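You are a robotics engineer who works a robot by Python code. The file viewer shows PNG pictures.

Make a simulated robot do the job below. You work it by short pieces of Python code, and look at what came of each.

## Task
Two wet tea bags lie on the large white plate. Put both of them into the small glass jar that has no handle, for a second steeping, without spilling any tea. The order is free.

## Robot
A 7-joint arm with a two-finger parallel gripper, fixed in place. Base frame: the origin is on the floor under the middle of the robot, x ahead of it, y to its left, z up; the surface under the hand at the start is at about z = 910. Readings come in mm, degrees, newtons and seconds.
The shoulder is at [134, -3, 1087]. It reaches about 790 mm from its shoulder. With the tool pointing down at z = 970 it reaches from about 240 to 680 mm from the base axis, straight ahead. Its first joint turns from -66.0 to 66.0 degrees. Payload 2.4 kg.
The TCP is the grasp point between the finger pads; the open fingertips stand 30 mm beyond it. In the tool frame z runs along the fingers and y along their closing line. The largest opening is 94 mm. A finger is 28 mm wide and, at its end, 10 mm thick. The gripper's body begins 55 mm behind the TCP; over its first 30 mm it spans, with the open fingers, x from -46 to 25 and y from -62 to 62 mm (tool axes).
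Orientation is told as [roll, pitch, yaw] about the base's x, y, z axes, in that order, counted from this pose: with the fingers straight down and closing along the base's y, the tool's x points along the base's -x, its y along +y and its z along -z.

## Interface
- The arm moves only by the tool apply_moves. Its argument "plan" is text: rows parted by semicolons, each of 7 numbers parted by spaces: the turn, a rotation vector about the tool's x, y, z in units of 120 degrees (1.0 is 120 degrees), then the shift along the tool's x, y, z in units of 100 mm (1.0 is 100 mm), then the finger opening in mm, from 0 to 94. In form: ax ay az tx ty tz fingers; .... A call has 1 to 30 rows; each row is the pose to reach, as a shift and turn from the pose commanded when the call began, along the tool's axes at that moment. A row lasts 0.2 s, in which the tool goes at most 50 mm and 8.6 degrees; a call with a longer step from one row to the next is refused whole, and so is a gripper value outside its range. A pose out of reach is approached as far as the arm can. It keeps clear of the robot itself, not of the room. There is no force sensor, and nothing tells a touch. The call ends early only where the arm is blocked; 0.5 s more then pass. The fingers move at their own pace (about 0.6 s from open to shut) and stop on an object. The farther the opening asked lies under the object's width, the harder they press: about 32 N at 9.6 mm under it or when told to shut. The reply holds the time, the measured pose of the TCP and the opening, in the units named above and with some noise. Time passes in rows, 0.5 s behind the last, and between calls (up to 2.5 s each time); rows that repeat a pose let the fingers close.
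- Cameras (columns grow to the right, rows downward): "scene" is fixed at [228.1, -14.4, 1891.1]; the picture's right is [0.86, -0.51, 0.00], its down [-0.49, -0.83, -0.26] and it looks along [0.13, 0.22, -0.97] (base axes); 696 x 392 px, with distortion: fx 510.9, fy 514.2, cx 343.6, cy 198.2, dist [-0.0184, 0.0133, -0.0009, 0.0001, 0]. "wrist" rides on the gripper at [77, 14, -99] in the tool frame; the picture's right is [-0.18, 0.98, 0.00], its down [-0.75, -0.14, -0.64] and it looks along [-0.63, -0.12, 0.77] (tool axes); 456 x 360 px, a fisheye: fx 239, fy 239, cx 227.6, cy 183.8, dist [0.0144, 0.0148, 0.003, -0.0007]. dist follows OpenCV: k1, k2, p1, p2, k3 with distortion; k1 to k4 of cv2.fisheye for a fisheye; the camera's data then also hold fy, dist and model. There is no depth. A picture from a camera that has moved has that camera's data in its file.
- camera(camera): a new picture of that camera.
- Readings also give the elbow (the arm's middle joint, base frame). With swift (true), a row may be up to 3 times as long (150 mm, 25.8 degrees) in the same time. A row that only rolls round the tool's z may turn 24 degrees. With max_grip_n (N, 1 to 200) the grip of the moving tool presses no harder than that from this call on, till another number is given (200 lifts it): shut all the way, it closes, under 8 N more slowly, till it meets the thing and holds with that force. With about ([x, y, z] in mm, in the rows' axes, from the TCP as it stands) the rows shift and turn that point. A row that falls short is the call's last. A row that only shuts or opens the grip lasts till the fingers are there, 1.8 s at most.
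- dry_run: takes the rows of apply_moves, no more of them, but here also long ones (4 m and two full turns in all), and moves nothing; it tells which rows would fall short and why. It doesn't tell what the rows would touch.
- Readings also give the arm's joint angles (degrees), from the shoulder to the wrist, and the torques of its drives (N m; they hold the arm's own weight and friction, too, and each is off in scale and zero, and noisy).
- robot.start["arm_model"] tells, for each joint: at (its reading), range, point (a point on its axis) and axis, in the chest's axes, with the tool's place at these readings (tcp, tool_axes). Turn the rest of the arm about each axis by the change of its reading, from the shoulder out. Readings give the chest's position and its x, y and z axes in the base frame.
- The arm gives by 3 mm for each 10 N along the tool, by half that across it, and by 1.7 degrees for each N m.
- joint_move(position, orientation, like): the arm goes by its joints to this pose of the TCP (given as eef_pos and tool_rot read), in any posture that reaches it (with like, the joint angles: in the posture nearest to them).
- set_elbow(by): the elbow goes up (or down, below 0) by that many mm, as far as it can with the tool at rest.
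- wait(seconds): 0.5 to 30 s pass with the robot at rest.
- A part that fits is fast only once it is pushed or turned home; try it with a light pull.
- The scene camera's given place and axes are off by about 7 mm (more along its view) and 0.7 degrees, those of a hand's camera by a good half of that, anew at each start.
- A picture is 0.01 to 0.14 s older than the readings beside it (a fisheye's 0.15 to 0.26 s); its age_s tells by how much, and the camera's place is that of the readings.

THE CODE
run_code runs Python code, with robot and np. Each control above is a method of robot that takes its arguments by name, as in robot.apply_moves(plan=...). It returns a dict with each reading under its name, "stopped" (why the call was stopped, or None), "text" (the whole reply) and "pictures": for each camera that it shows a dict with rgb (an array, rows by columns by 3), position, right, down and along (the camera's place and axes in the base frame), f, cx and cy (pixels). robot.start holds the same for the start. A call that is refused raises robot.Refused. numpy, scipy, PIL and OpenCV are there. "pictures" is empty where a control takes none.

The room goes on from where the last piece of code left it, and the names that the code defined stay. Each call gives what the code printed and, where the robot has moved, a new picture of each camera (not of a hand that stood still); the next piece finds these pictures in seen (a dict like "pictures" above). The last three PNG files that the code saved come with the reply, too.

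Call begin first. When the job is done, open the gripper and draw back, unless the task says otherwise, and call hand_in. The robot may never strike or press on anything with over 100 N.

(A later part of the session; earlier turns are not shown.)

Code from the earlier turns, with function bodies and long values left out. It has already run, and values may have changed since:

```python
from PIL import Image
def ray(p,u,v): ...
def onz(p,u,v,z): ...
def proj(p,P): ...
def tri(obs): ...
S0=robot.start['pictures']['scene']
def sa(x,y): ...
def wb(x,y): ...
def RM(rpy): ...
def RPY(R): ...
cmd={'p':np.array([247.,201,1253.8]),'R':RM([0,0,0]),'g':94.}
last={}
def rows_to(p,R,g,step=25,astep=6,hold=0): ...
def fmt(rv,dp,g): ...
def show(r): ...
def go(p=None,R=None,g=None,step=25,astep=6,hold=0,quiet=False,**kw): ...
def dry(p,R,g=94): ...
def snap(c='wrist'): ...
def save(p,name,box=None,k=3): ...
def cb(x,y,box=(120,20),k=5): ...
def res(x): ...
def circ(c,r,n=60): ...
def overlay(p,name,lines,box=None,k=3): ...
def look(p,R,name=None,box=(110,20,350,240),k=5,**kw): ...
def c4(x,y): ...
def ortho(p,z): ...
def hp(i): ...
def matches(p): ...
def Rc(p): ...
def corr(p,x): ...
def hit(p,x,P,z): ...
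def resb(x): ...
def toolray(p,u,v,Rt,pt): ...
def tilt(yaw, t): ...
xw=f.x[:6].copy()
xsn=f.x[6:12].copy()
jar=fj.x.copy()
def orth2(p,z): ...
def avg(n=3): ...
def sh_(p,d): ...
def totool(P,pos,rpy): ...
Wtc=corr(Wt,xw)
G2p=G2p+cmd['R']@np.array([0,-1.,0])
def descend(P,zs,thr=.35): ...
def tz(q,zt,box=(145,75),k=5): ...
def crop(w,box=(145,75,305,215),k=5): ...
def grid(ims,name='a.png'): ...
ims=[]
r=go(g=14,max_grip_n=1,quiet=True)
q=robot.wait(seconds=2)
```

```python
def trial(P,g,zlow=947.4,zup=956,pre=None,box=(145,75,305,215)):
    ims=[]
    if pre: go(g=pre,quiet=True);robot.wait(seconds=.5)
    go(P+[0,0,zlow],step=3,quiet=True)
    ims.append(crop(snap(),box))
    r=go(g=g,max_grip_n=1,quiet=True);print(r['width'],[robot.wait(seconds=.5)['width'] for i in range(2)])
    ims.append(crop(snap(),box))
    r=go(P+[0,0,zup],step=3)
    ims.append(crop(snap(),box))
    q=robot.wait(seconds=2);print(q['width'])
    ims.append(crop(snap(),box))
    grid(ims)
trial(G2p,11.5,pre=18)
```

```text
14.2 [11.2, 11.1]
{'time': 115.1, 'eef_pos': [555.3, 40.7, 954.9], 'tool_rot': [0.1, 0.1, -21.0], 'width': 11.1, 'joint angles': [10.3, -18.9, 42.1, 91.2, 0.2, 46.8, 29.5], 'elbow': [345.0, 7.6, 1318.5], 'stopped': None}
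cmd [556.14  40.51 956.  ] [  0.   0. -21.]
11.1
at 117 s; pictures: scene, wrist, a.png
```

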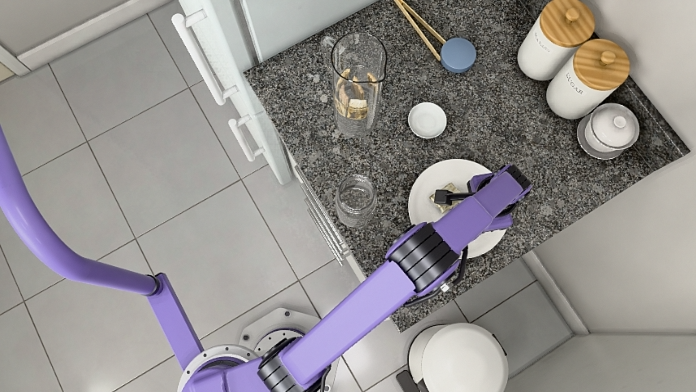

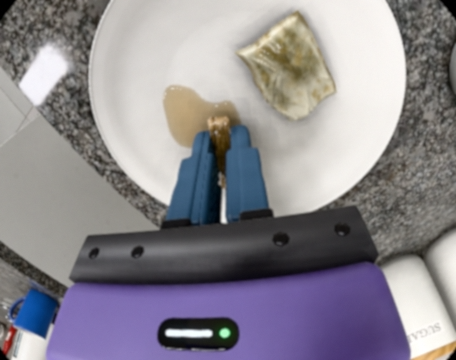

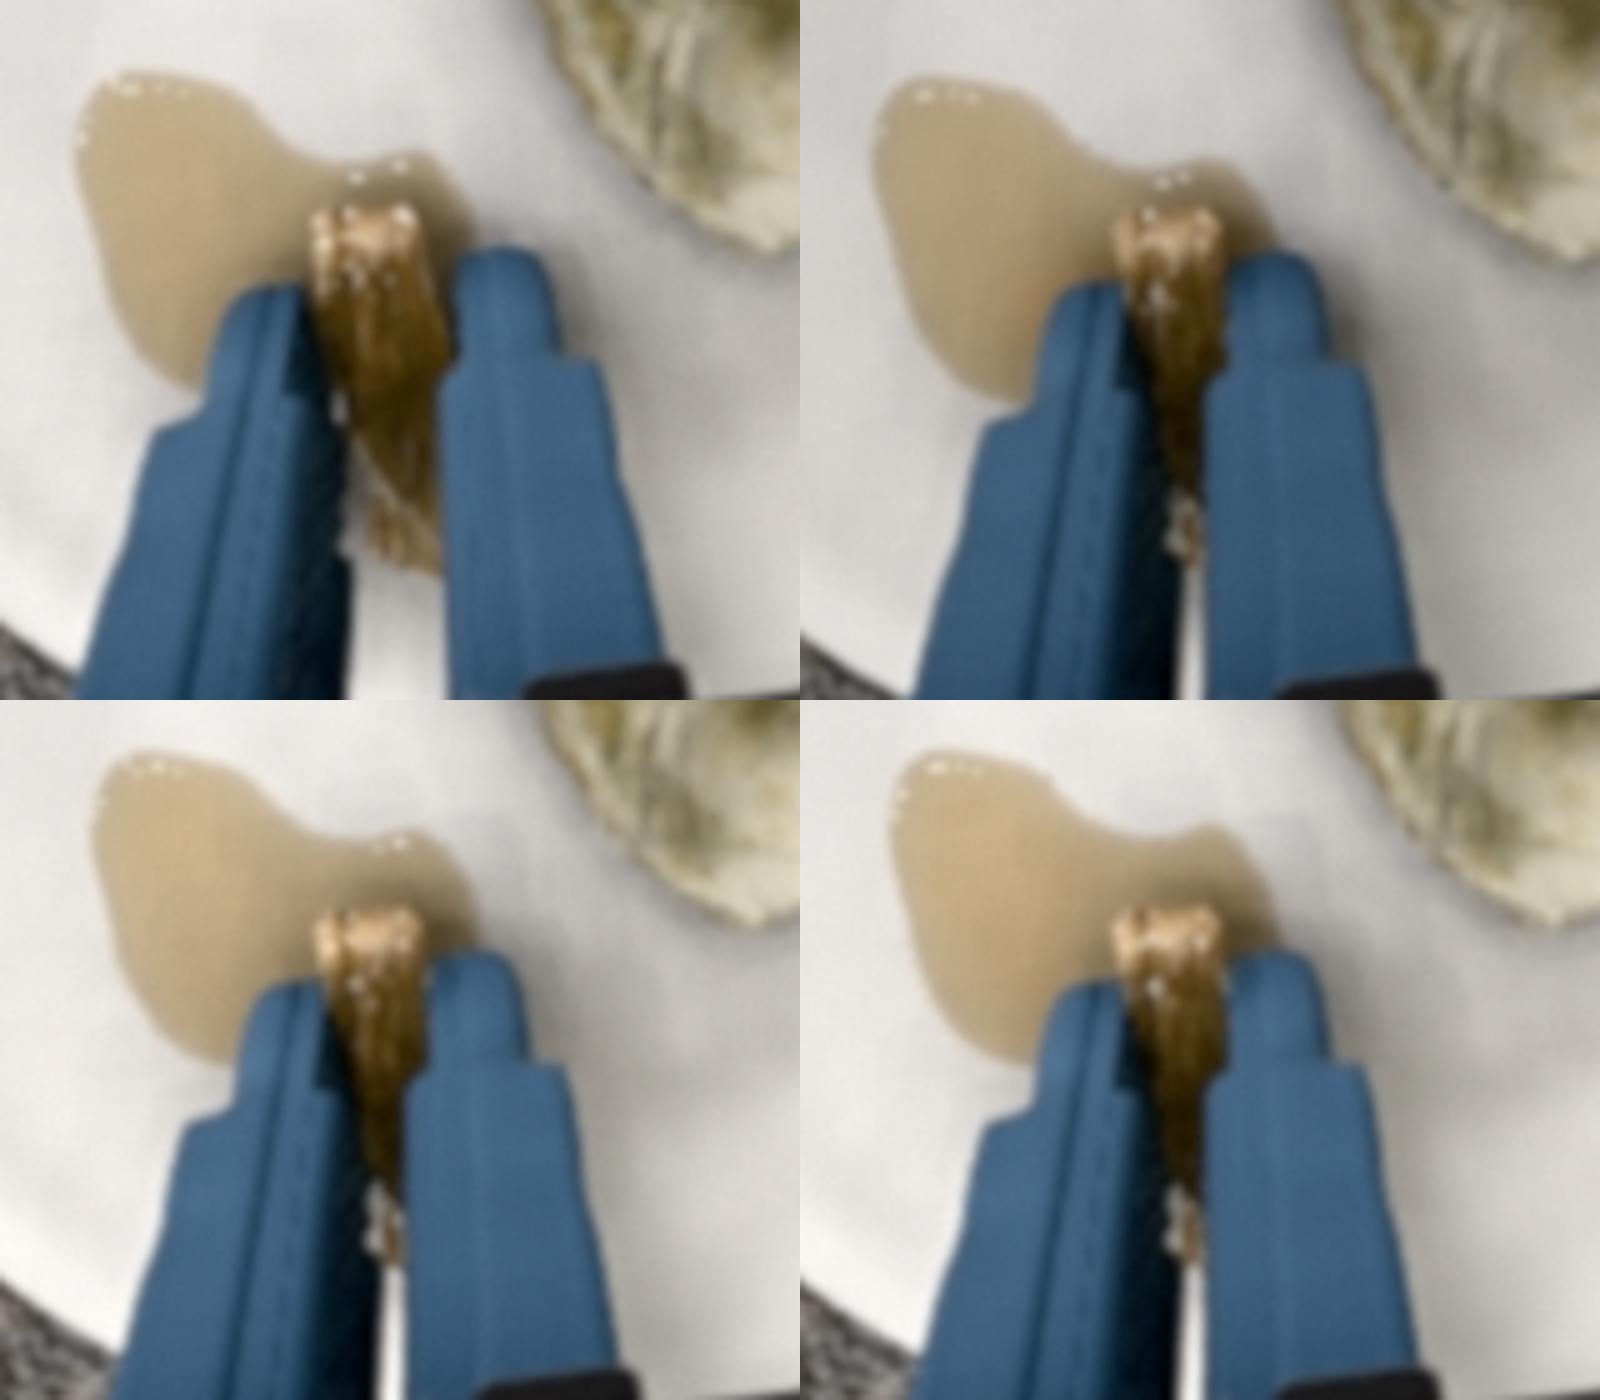

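```python
go(G2p+[0,0,990],step=6)
ims=[crop(snap(),(145,45,305,185))]
for t in (2,3,3):
    q=robot.wait(seconds=t);print(q['width']);ims.append(crop(snap(),(145,45,305,185)))
grid(ims)
```

```text
{'time': 121.3, 'eef_pos': [555.1, 41.3, 988.0], 'tool_rot': [0.1, 0.1, -21.0], 'width': 11.1, 'joint angles': [10.0, -18.4, 38.3, 89.9, 0.2, 51.9, 29.4], 'elbow': [331.6, 5.0, 1332.4], 'stopped': None}
cmd [556.14  40.51 990.  ] [  0.   0. -21.]
11.1
11.1
11.1
at 129 s; pictures: scene, wrist, a.png
```

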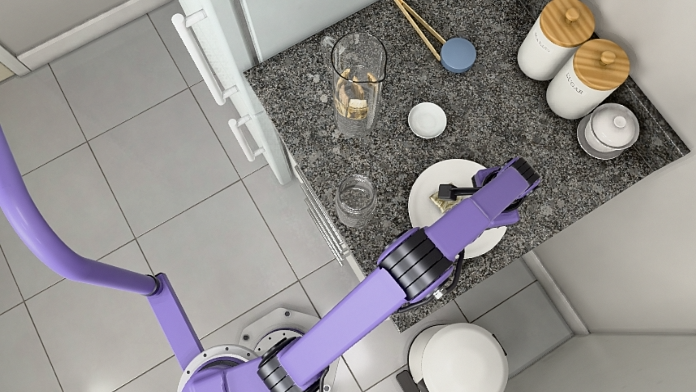

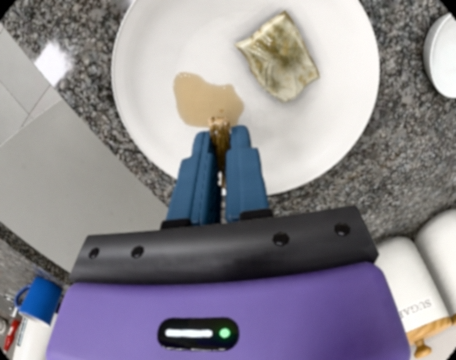

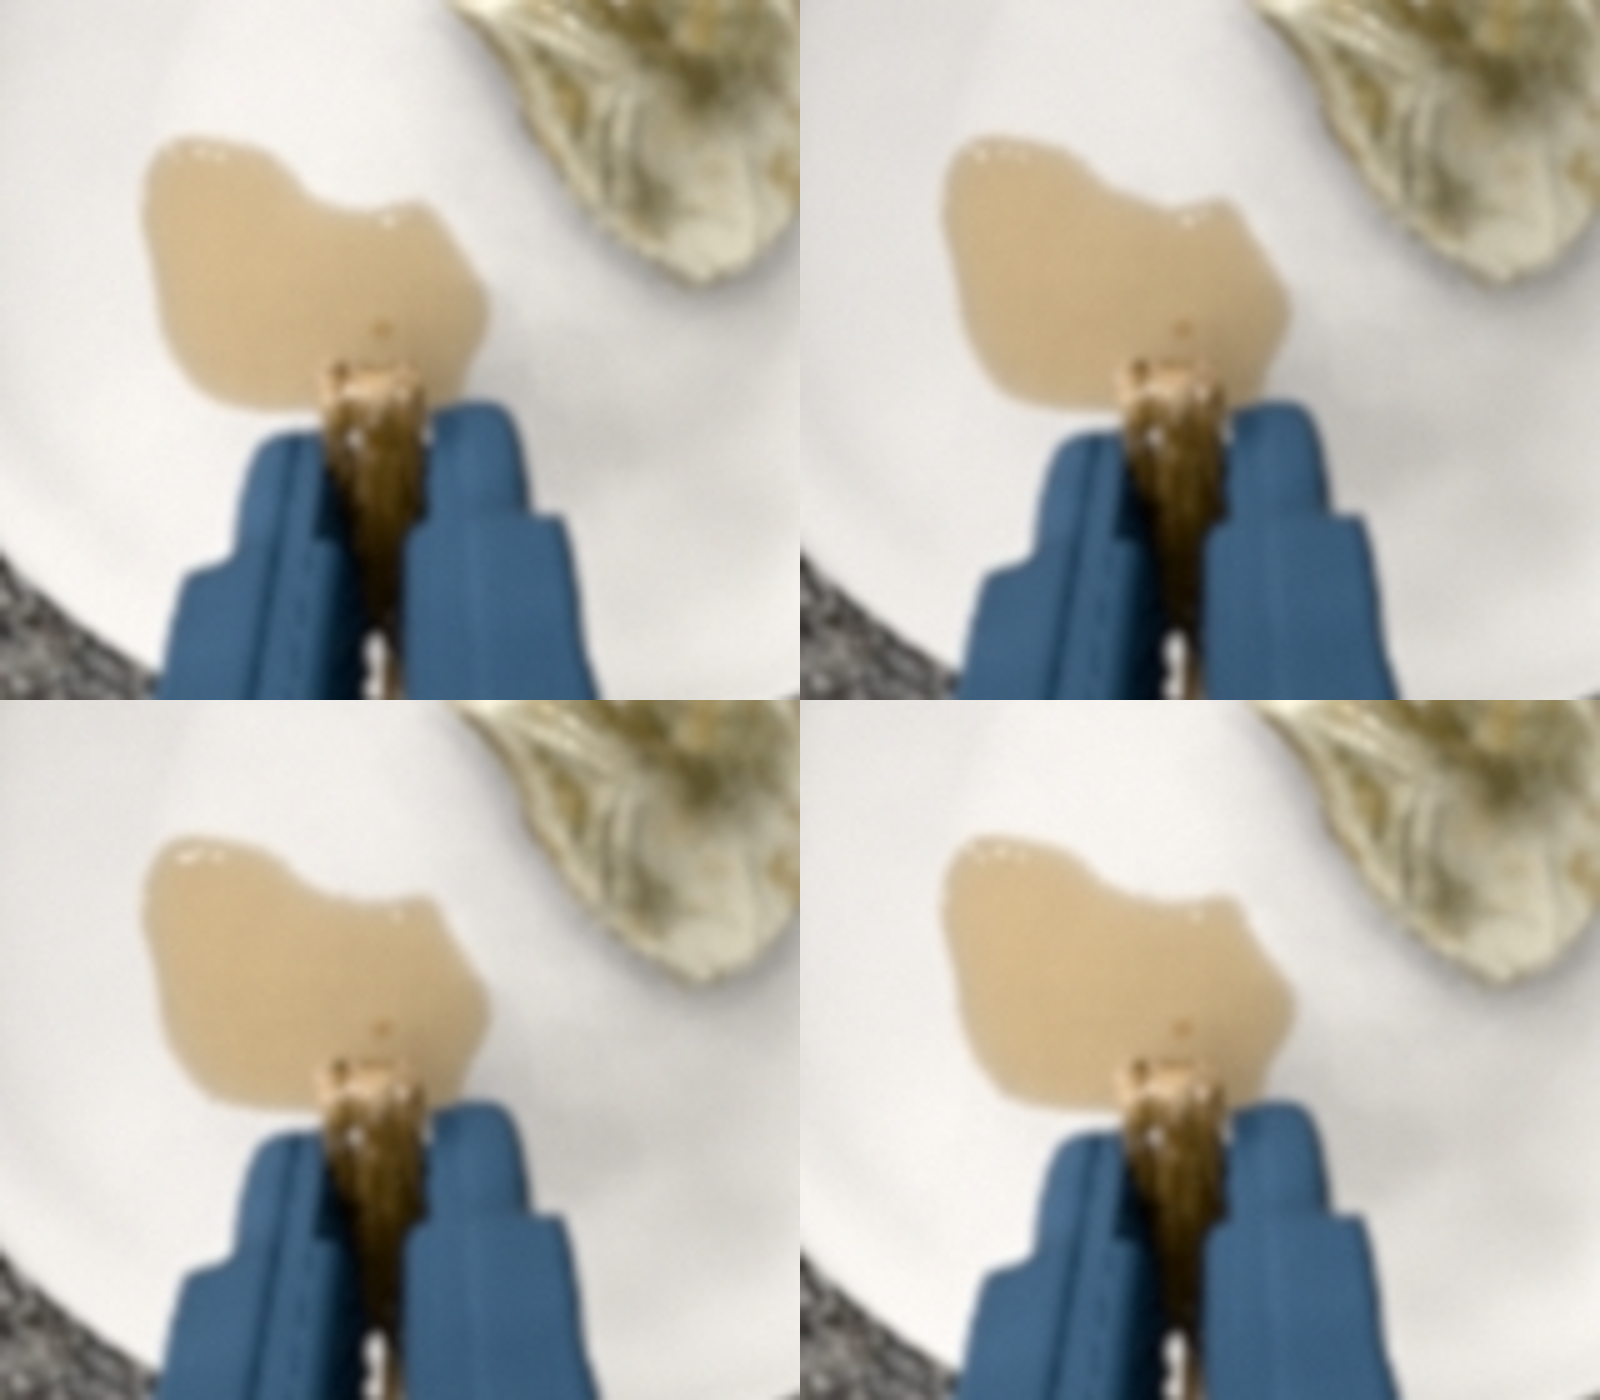

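```python
def parea(w,box=(160,60,255,135)):
    a=w['rgb'][box[1]:box[3],box[0]:box[2]].astype(float)
    s=(a[...,0]-a[...,2])/(a[...,0]+1)
    return np.clip((s-.1)/.15,0,1).sum()
for im in ims:
    a=im[75:420,75:520].astype(float);s=(a[...,0]-a[...,2])/(a[...,0]+1);print('old',np.clip((s-.1)/.15,0,1).sum()/25)
ims=[]
for i in range(8):
    q=robot.wait(seconds=2);w=snap();im=crop(w,(145,45,305,185))
    a=im[75:420,75:520].astype(float);s=(a[...,0]-a[...,2])/(a[...,0]+1);print(q['time'],q['width'],np.clip((s-.1)/.15,0,1).sum()/25)
    if i%2: ims.append(im)
grid(ims)
```

```text
old 2741.980213130831
old 2771.870449321421
old 2784.9907904350134
old 2819.1393791207165
134.0 11.1 2855.6194679973582
136.1 11.1 2856.062179456658
138.1 11.1 2855.705657879439
140.1 11.1 2853.6677898961
142.1 11.1 2854.578047489837
144.1 11.1 2854.5875748140766
146.1 11.1 2851.3009960711665
148.1 11.1 2855.1055478289577
at 148 s; pictures: scene, wrist, a.png
```

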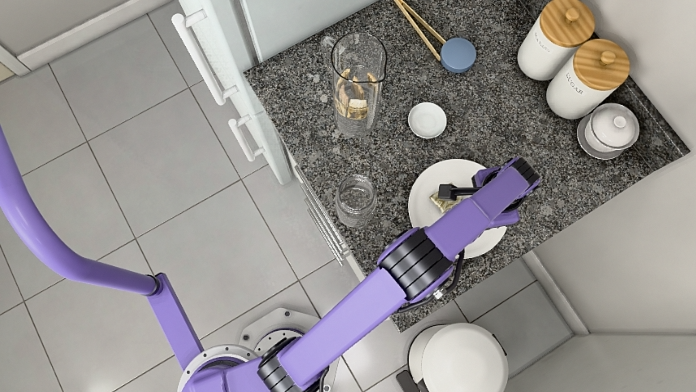

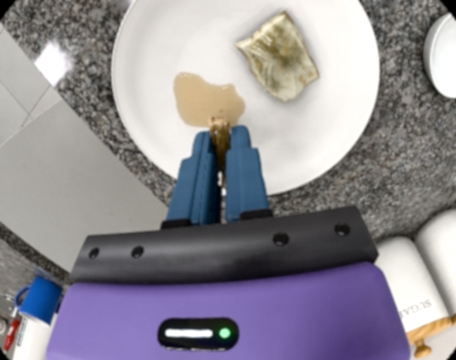

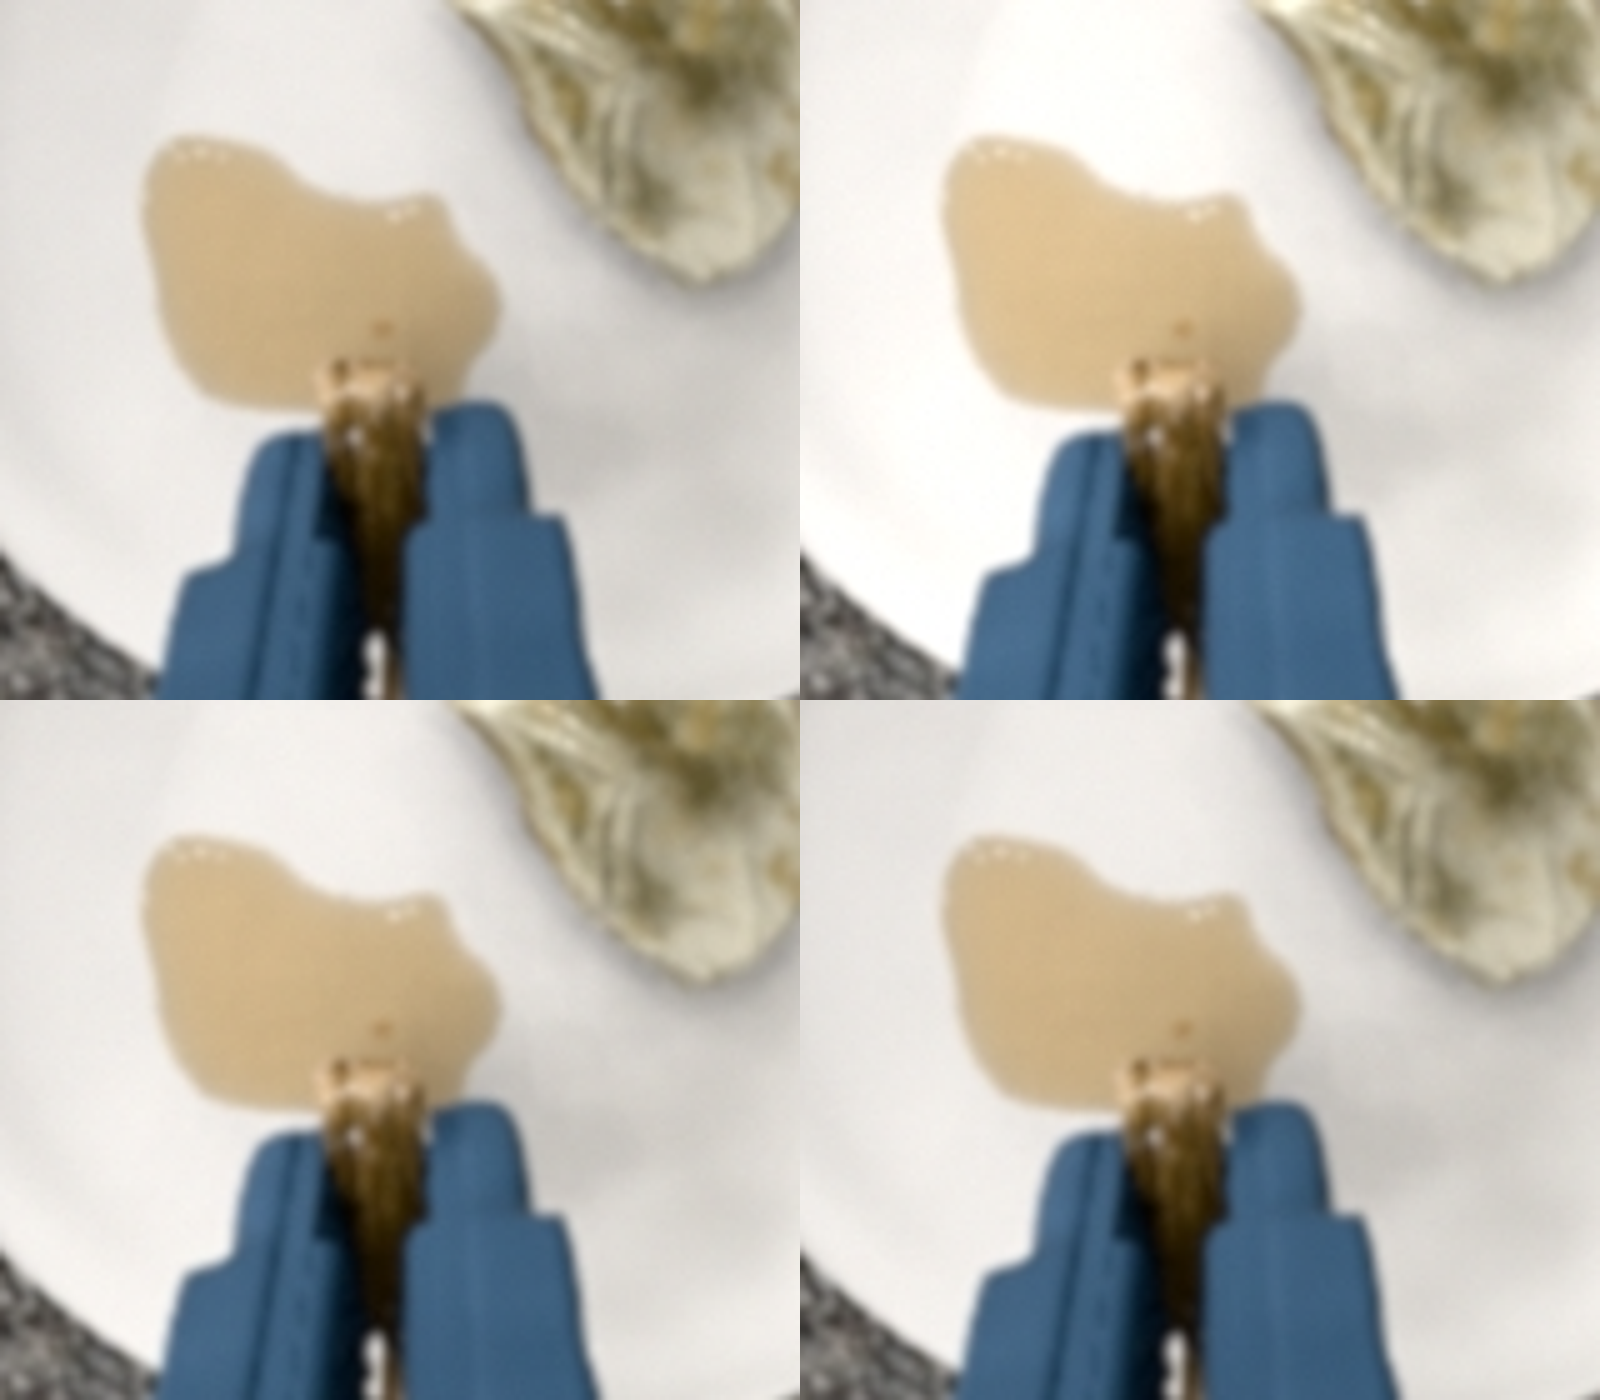

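```python
Rd=tilt(-75,55)
BAG=np.array([-4,0,22.])
def tcp_for(P,R,b=None): return np.array(P,float)-R@(BAG if b is None else b)
print(dry(tcp_for([535,50,990],Rd),Rd,11.5));print(dry(tcp_for([370,175,1060],Rd),Rd,11.5))
def smooth(p,R=None,g=None,step=15,astep=4,**kw):
    p=np.array(p,float);R=cmd['R'] if R is None else R;g=cmd['g'] if g is None else g
    dp,rv,n=rows_to(p,R,g,step,astep);n=min(30,max(4,int(np.ceil(n*1.5))))
    fr=[(1-np.cos(np.pi*(i+1)/n))/2 for i in range(n)]
    r=robot.apply_moves(plan='; '.join(fmt(rv*f,dp*f,g) for f in fr),**kw);last['r']=r
    cmd.update(p=p,R=R,g=g)
    if r['stopped']: print('STOPPED',r['text']);cmd['p']=np.array(r['eef_pos'],float);cmd['R']=RM(r['tool_rot'])
    show(r);return r
smooth(tcp_for([535,50,990],Rd),Rd)
robot.wait(seconds=2)
Wa=snap();save(Wa,'a.png',(110,20,350,240),5)
save(snap('scene'),'b.png',(380,130,540,290),6)
```

```text
every row is in reach
every row is in reach
{'time': 153.9, 'eef_pos': [539.0, 34.9, 1005.7], 'tool_rot': [0.2, 54.8, -74.9], 'width': 11.1, 'joint angles': [15.6, -4.9, 51.1, 81.6, 48.1, 82.5, 41.8], 'elbow': [367.1, -82.1, 1283.5], 'stopped': None}
at 156 s; pictures: scene, wrist, a.png, b.png
```

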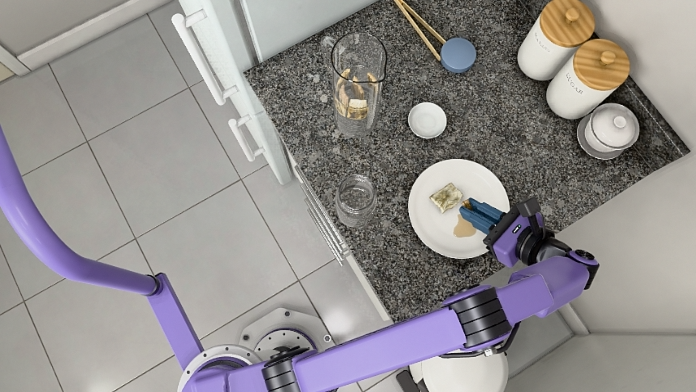

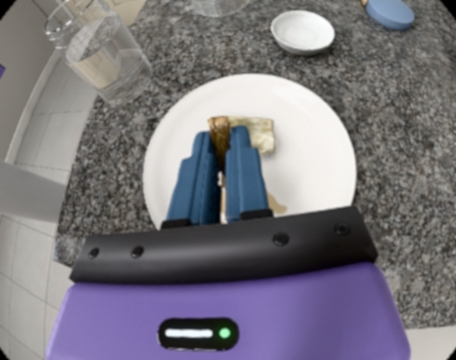

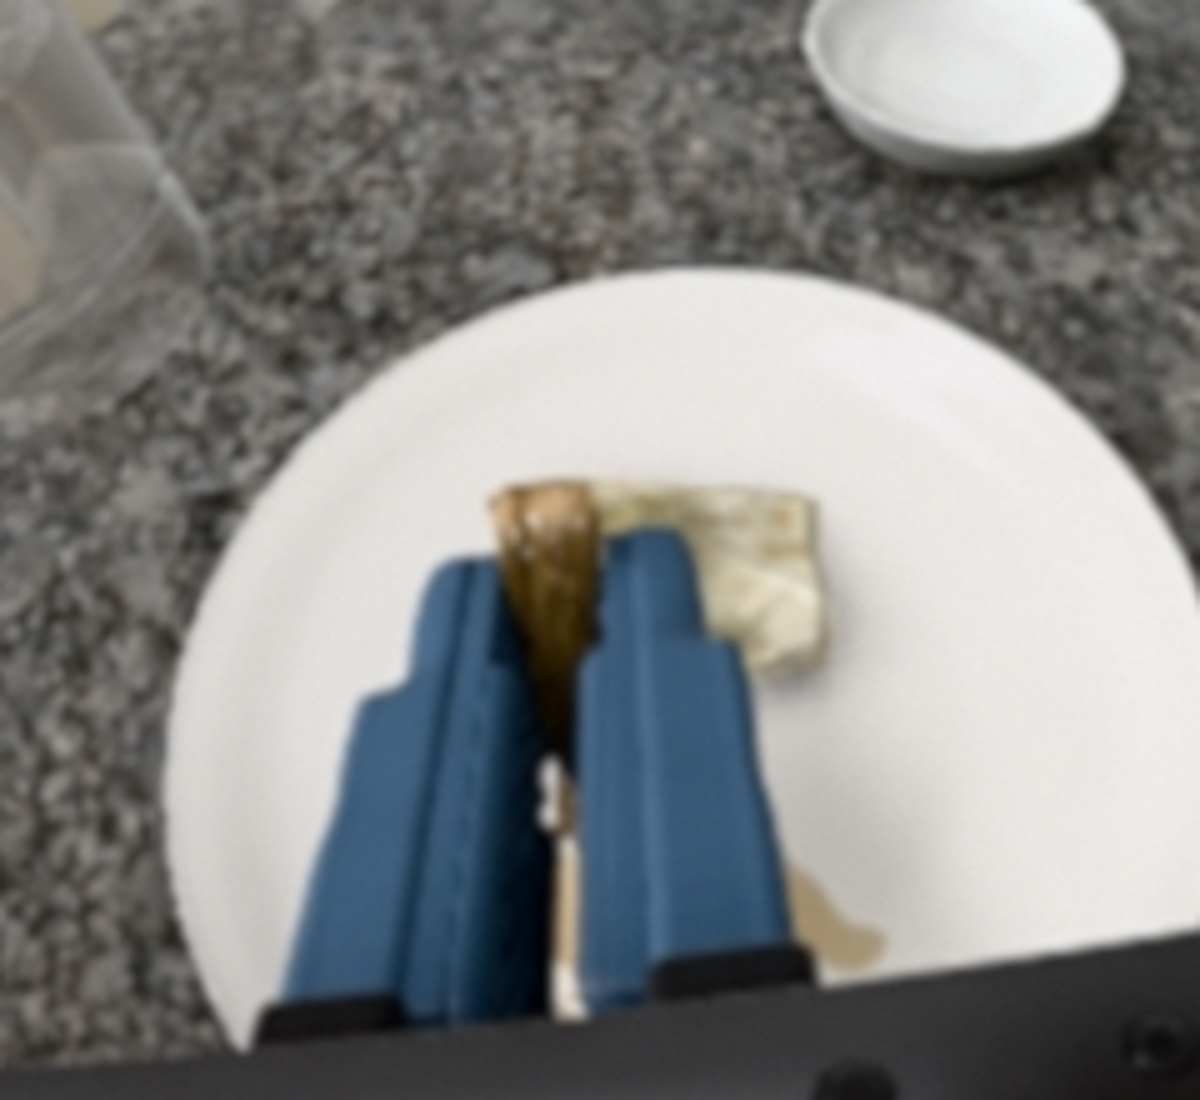

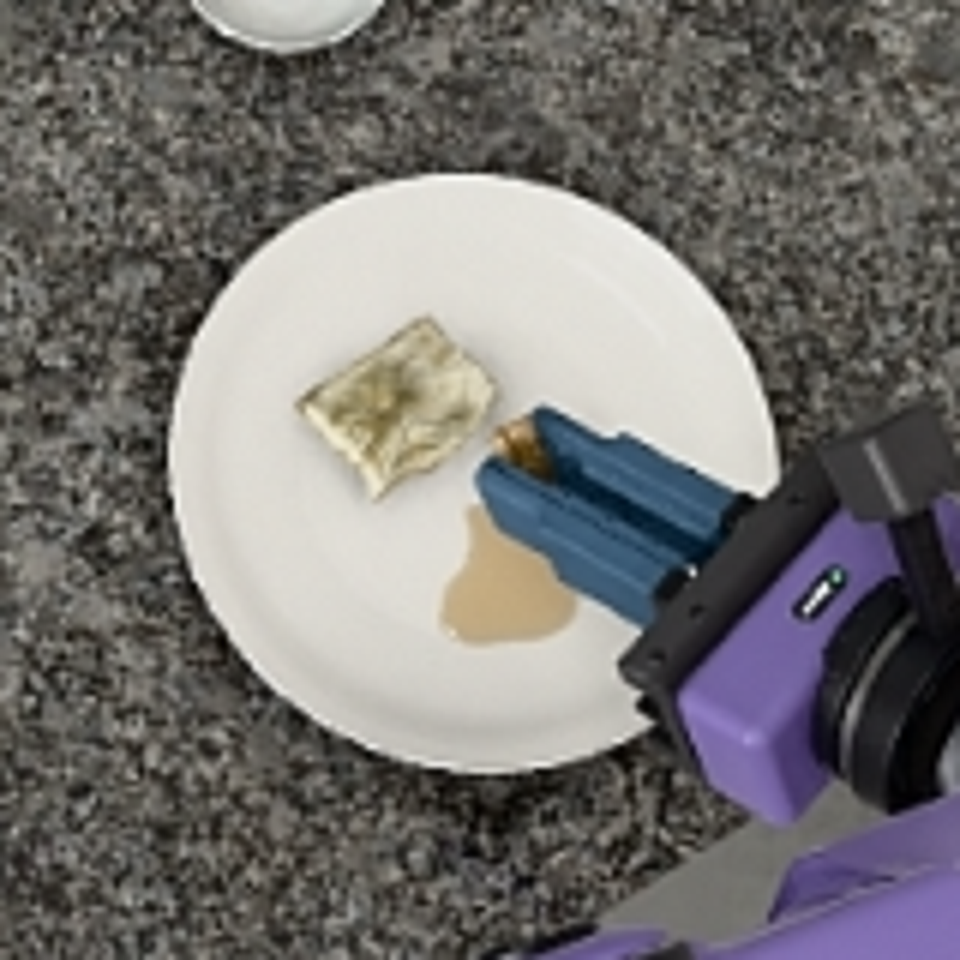

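```python
smooth(tcp_for([510,80,1088],Rd),Rd)
smooth(tcp_for([370,175,1088],Rd),Rd,step=20)
robot.wait(seconds=.5)
Wj=snap()
overlay(corr(Wj,xw),'a.png',[circ(jar,32,36)],(130,70,320,240),6)
Sj=snap('scene')
overlay(corr(S0,xsn)|{'rgb':Sj['rgb']},'b.png',[circ(jar+[0,0,2.5,0],32,24)],(310,150,430,270),8)
```

```text
{'time': 158.6, 'eef_pos': [514.5, 64.8, 1103.7], 'tool_rot': [0.2, 54.8, -74.8], 'width': 11.1, 'joint angles': [17.5, -10.7, 35.4, 87.7, 49.6, 86.4, 51.1], 'elbow': [316.5, -64.7, 1341.8], 'stopped': None}
{'time': 161.8, 'eef_pos': [374.7, 162.2, 1102.7], 'tool_rot': [0.2, 54.8, -74.8], 'width': 11.1, 'joint angles': [11.0, -17.1, 12.0, 126.1, 59.4, 69.8, 44.5], 'elbow': [218.0, -17.1, 1398.0], 'stopped': None}
at 162 s; pictures: scene, wrist, a.png, b.png
```

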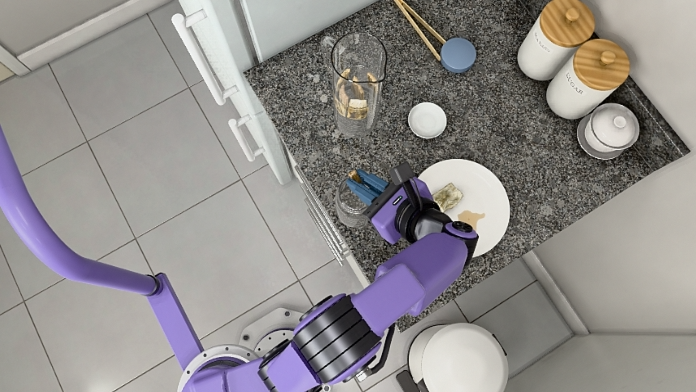

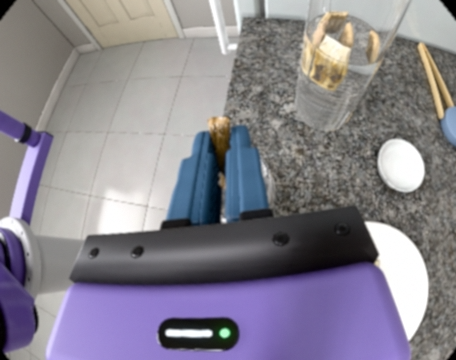

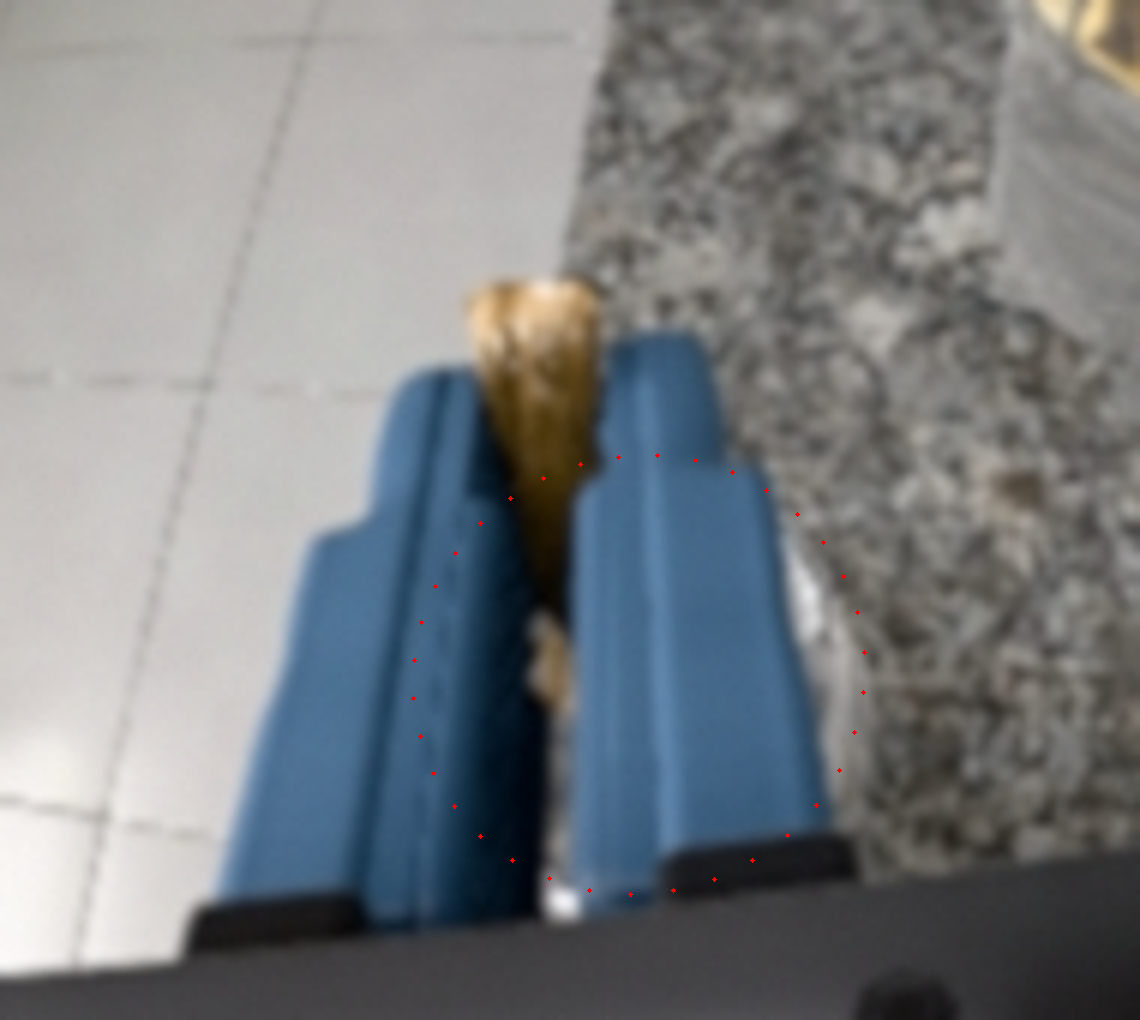

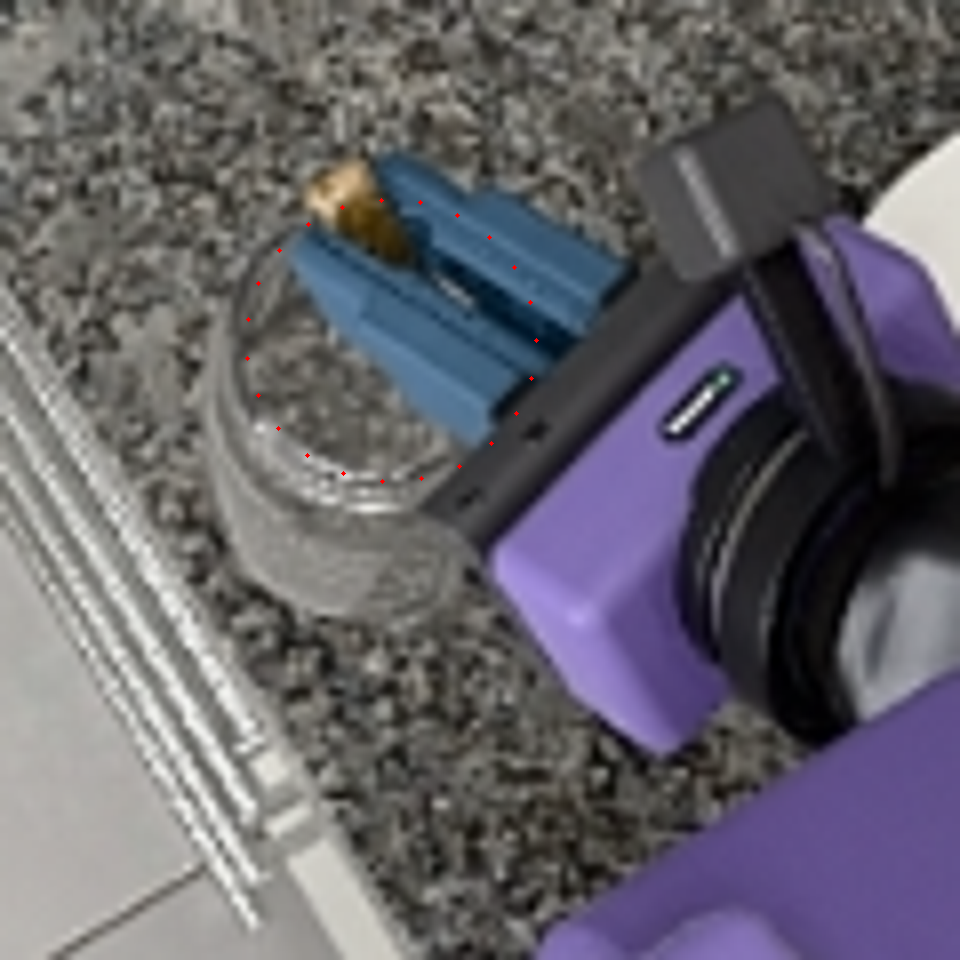

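```python
hdir=np.array([Rd[0,2],Rd[1,2],0]);hdir/=np.linalg.norm(hdir)
Pj=np.array([370,175,0.])+2*hdir
smooth(tcp_for(Pj+[0,0,1066],Rd),Rd,step=6);print(avg(1)[1])
smooth(tcp_for(Pj+[0,0,1049],Rd),Rd,step=4);print(avg(1)[1])
Wj=snap()
overlay(corr(Wj,xw),'a.png',[circ(jar,32,36)],(130,70,320,240),6)
save(snap('scene'),'b.png',(310,150,430,270),8)
```

```text
{'time': 163.7, 'eef_pos': [373.0, 162.0, 1081.5], 'tool_rot': [0.2, 54.8, -74.8], 'width': 11.1, 'joint angles': [10.8, -16.9, 15.2, 127.8, 61.1, 67.4, 39.9], 'elbow': [233.9, -15.4, 1393.9], 'stopped': None}
[-0.39  0.05 -5.54 -2.48  0.47  0.65 -0.05]
{'time': 166.1, 'eef_pos': [373.8, 162.3, 1064.9], 'tool_rot': [0.2, 54.8, -74.8], 'width': 11.1, 'joint angles': [10.6, -16.7, 18.0, 128.7, 62.5, 65.6, 36.4], 'elbow': [245.9, -14.1, 1390.1], 'stopped': None}
[-0.48  0.04 -5.6  -2.27  0.42  0.68 -0.05]
at 167 s; pictures: scene, wrist, a.png, b.png
```

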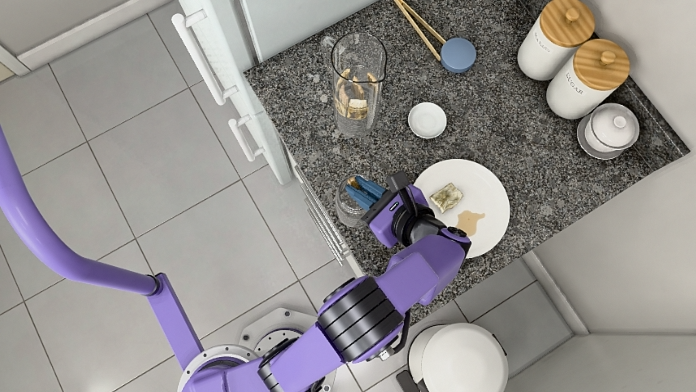

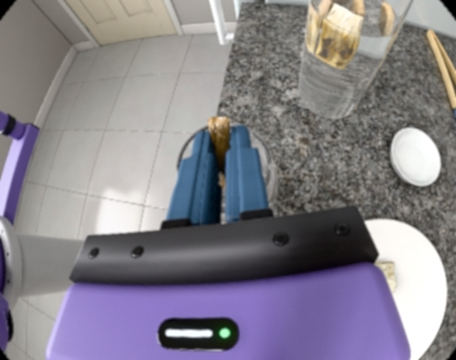

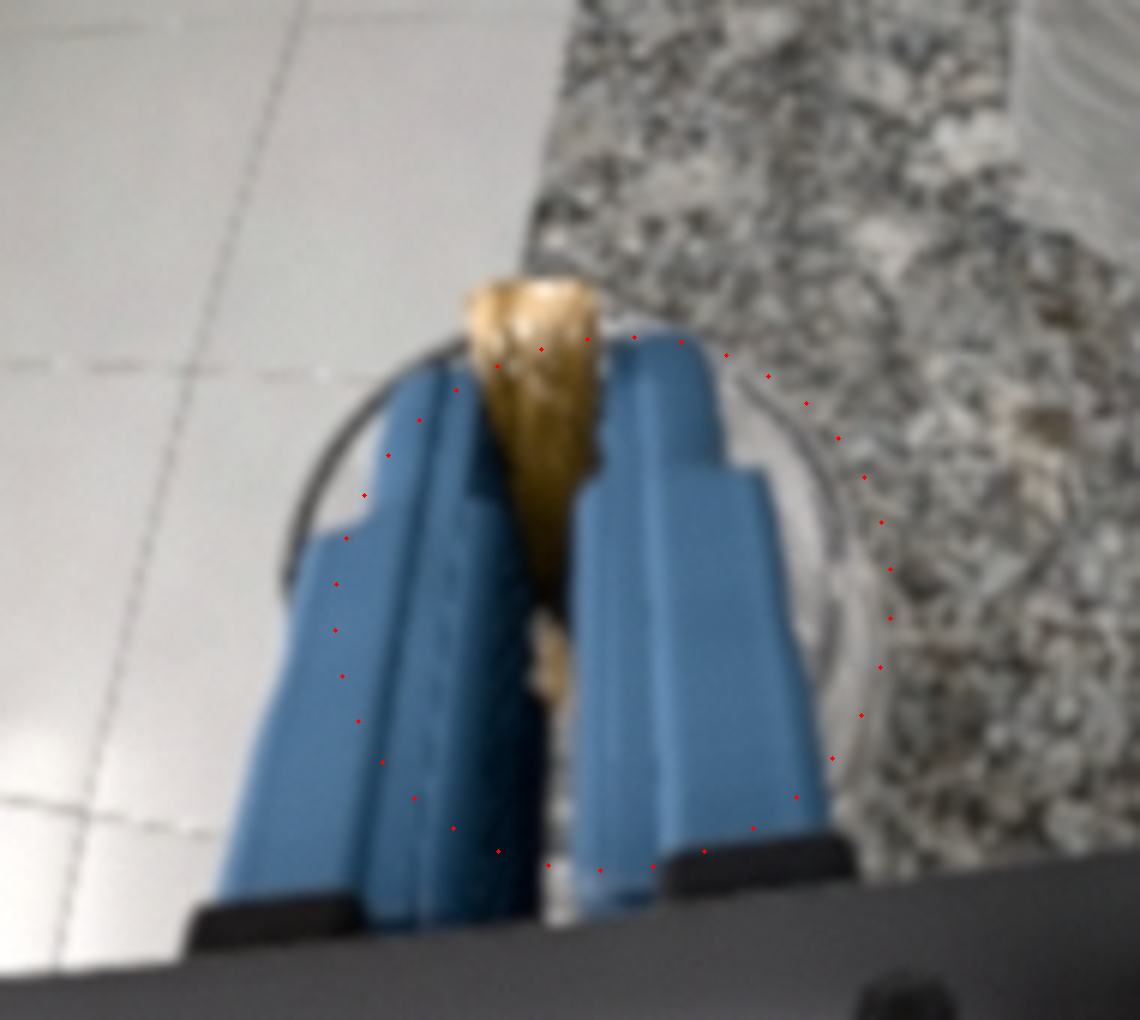

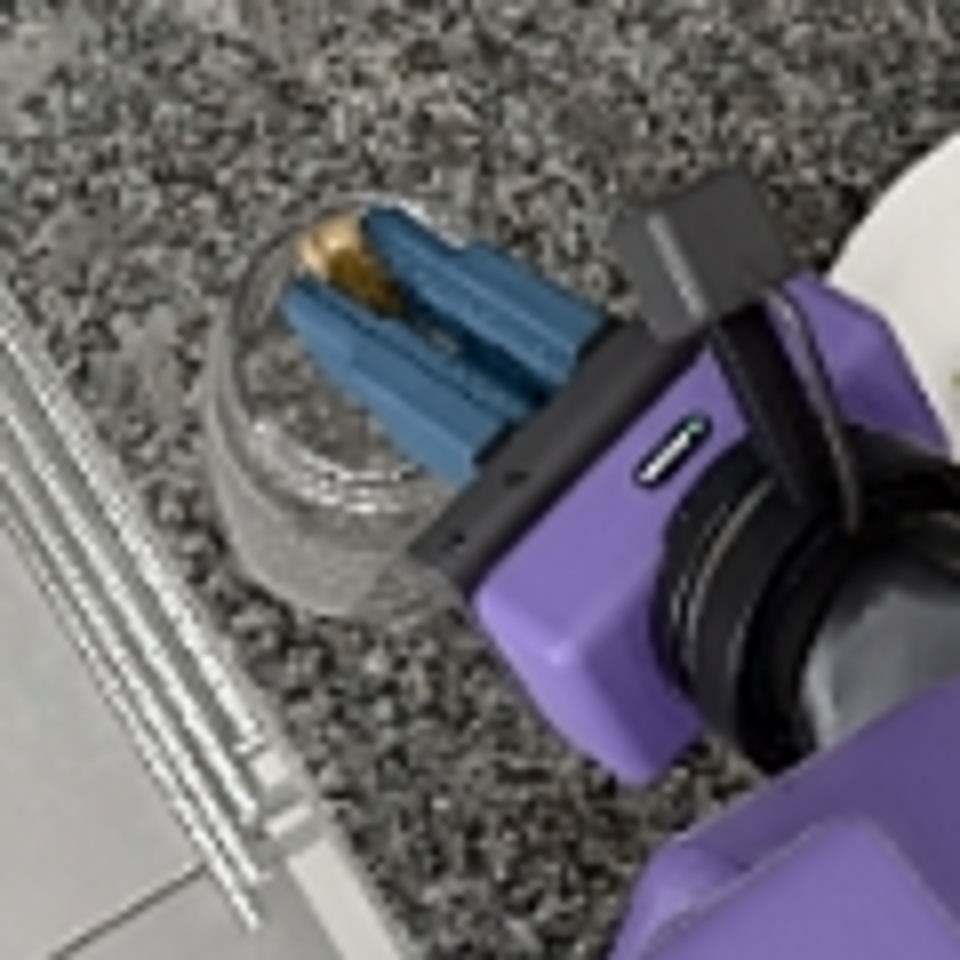

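```python
Pj=Pj+Rd@np.array([0,-4.5,0])+1*hdir;print(Pj)
smooth(tcp_for(Pj+[0,0,1049],Rd),Rd,step=4)
go(g=22,hold=2)
robot.wait(seconds=1)
Wj=snap();save(Wj,'a.png',(130,70,320,240),6)
save(snap('scene'),'b.png',(310,150,430,270),8)
```

```text
[364.88 176.73   0.  ]
{'time': 167.7, 'eef_pos': [368.6, 161.8, 1065.3], 'tool_rot': [0.2, 54.8, -74.8], 'width': 11.1, 'joint angles': [10.6, -16.8, 17.3, 129.8, 62.8, 65.3, 35.9], 'elbow': [242.2, -9.2, 1391.7], 'stopped': None}
{'time': 168.8, 'eef_pos': [368.3, 162.1, 1065.1], 'tool_rot': [-0.1, 55.1, -75.0], 'width': 22.1, 'joint angles': [10.6, -16.8, 17.5, 129.8, 62.8, 65.5, 36.0], 'elbow': [244.2, -12.2, 1390.8], 'stopped': None}
cmd [ 368.95  161.54 1064.9 ] [ -0.  55. -75.]
at 170 s; pictures: scene, wrist, a.png, b.png
```

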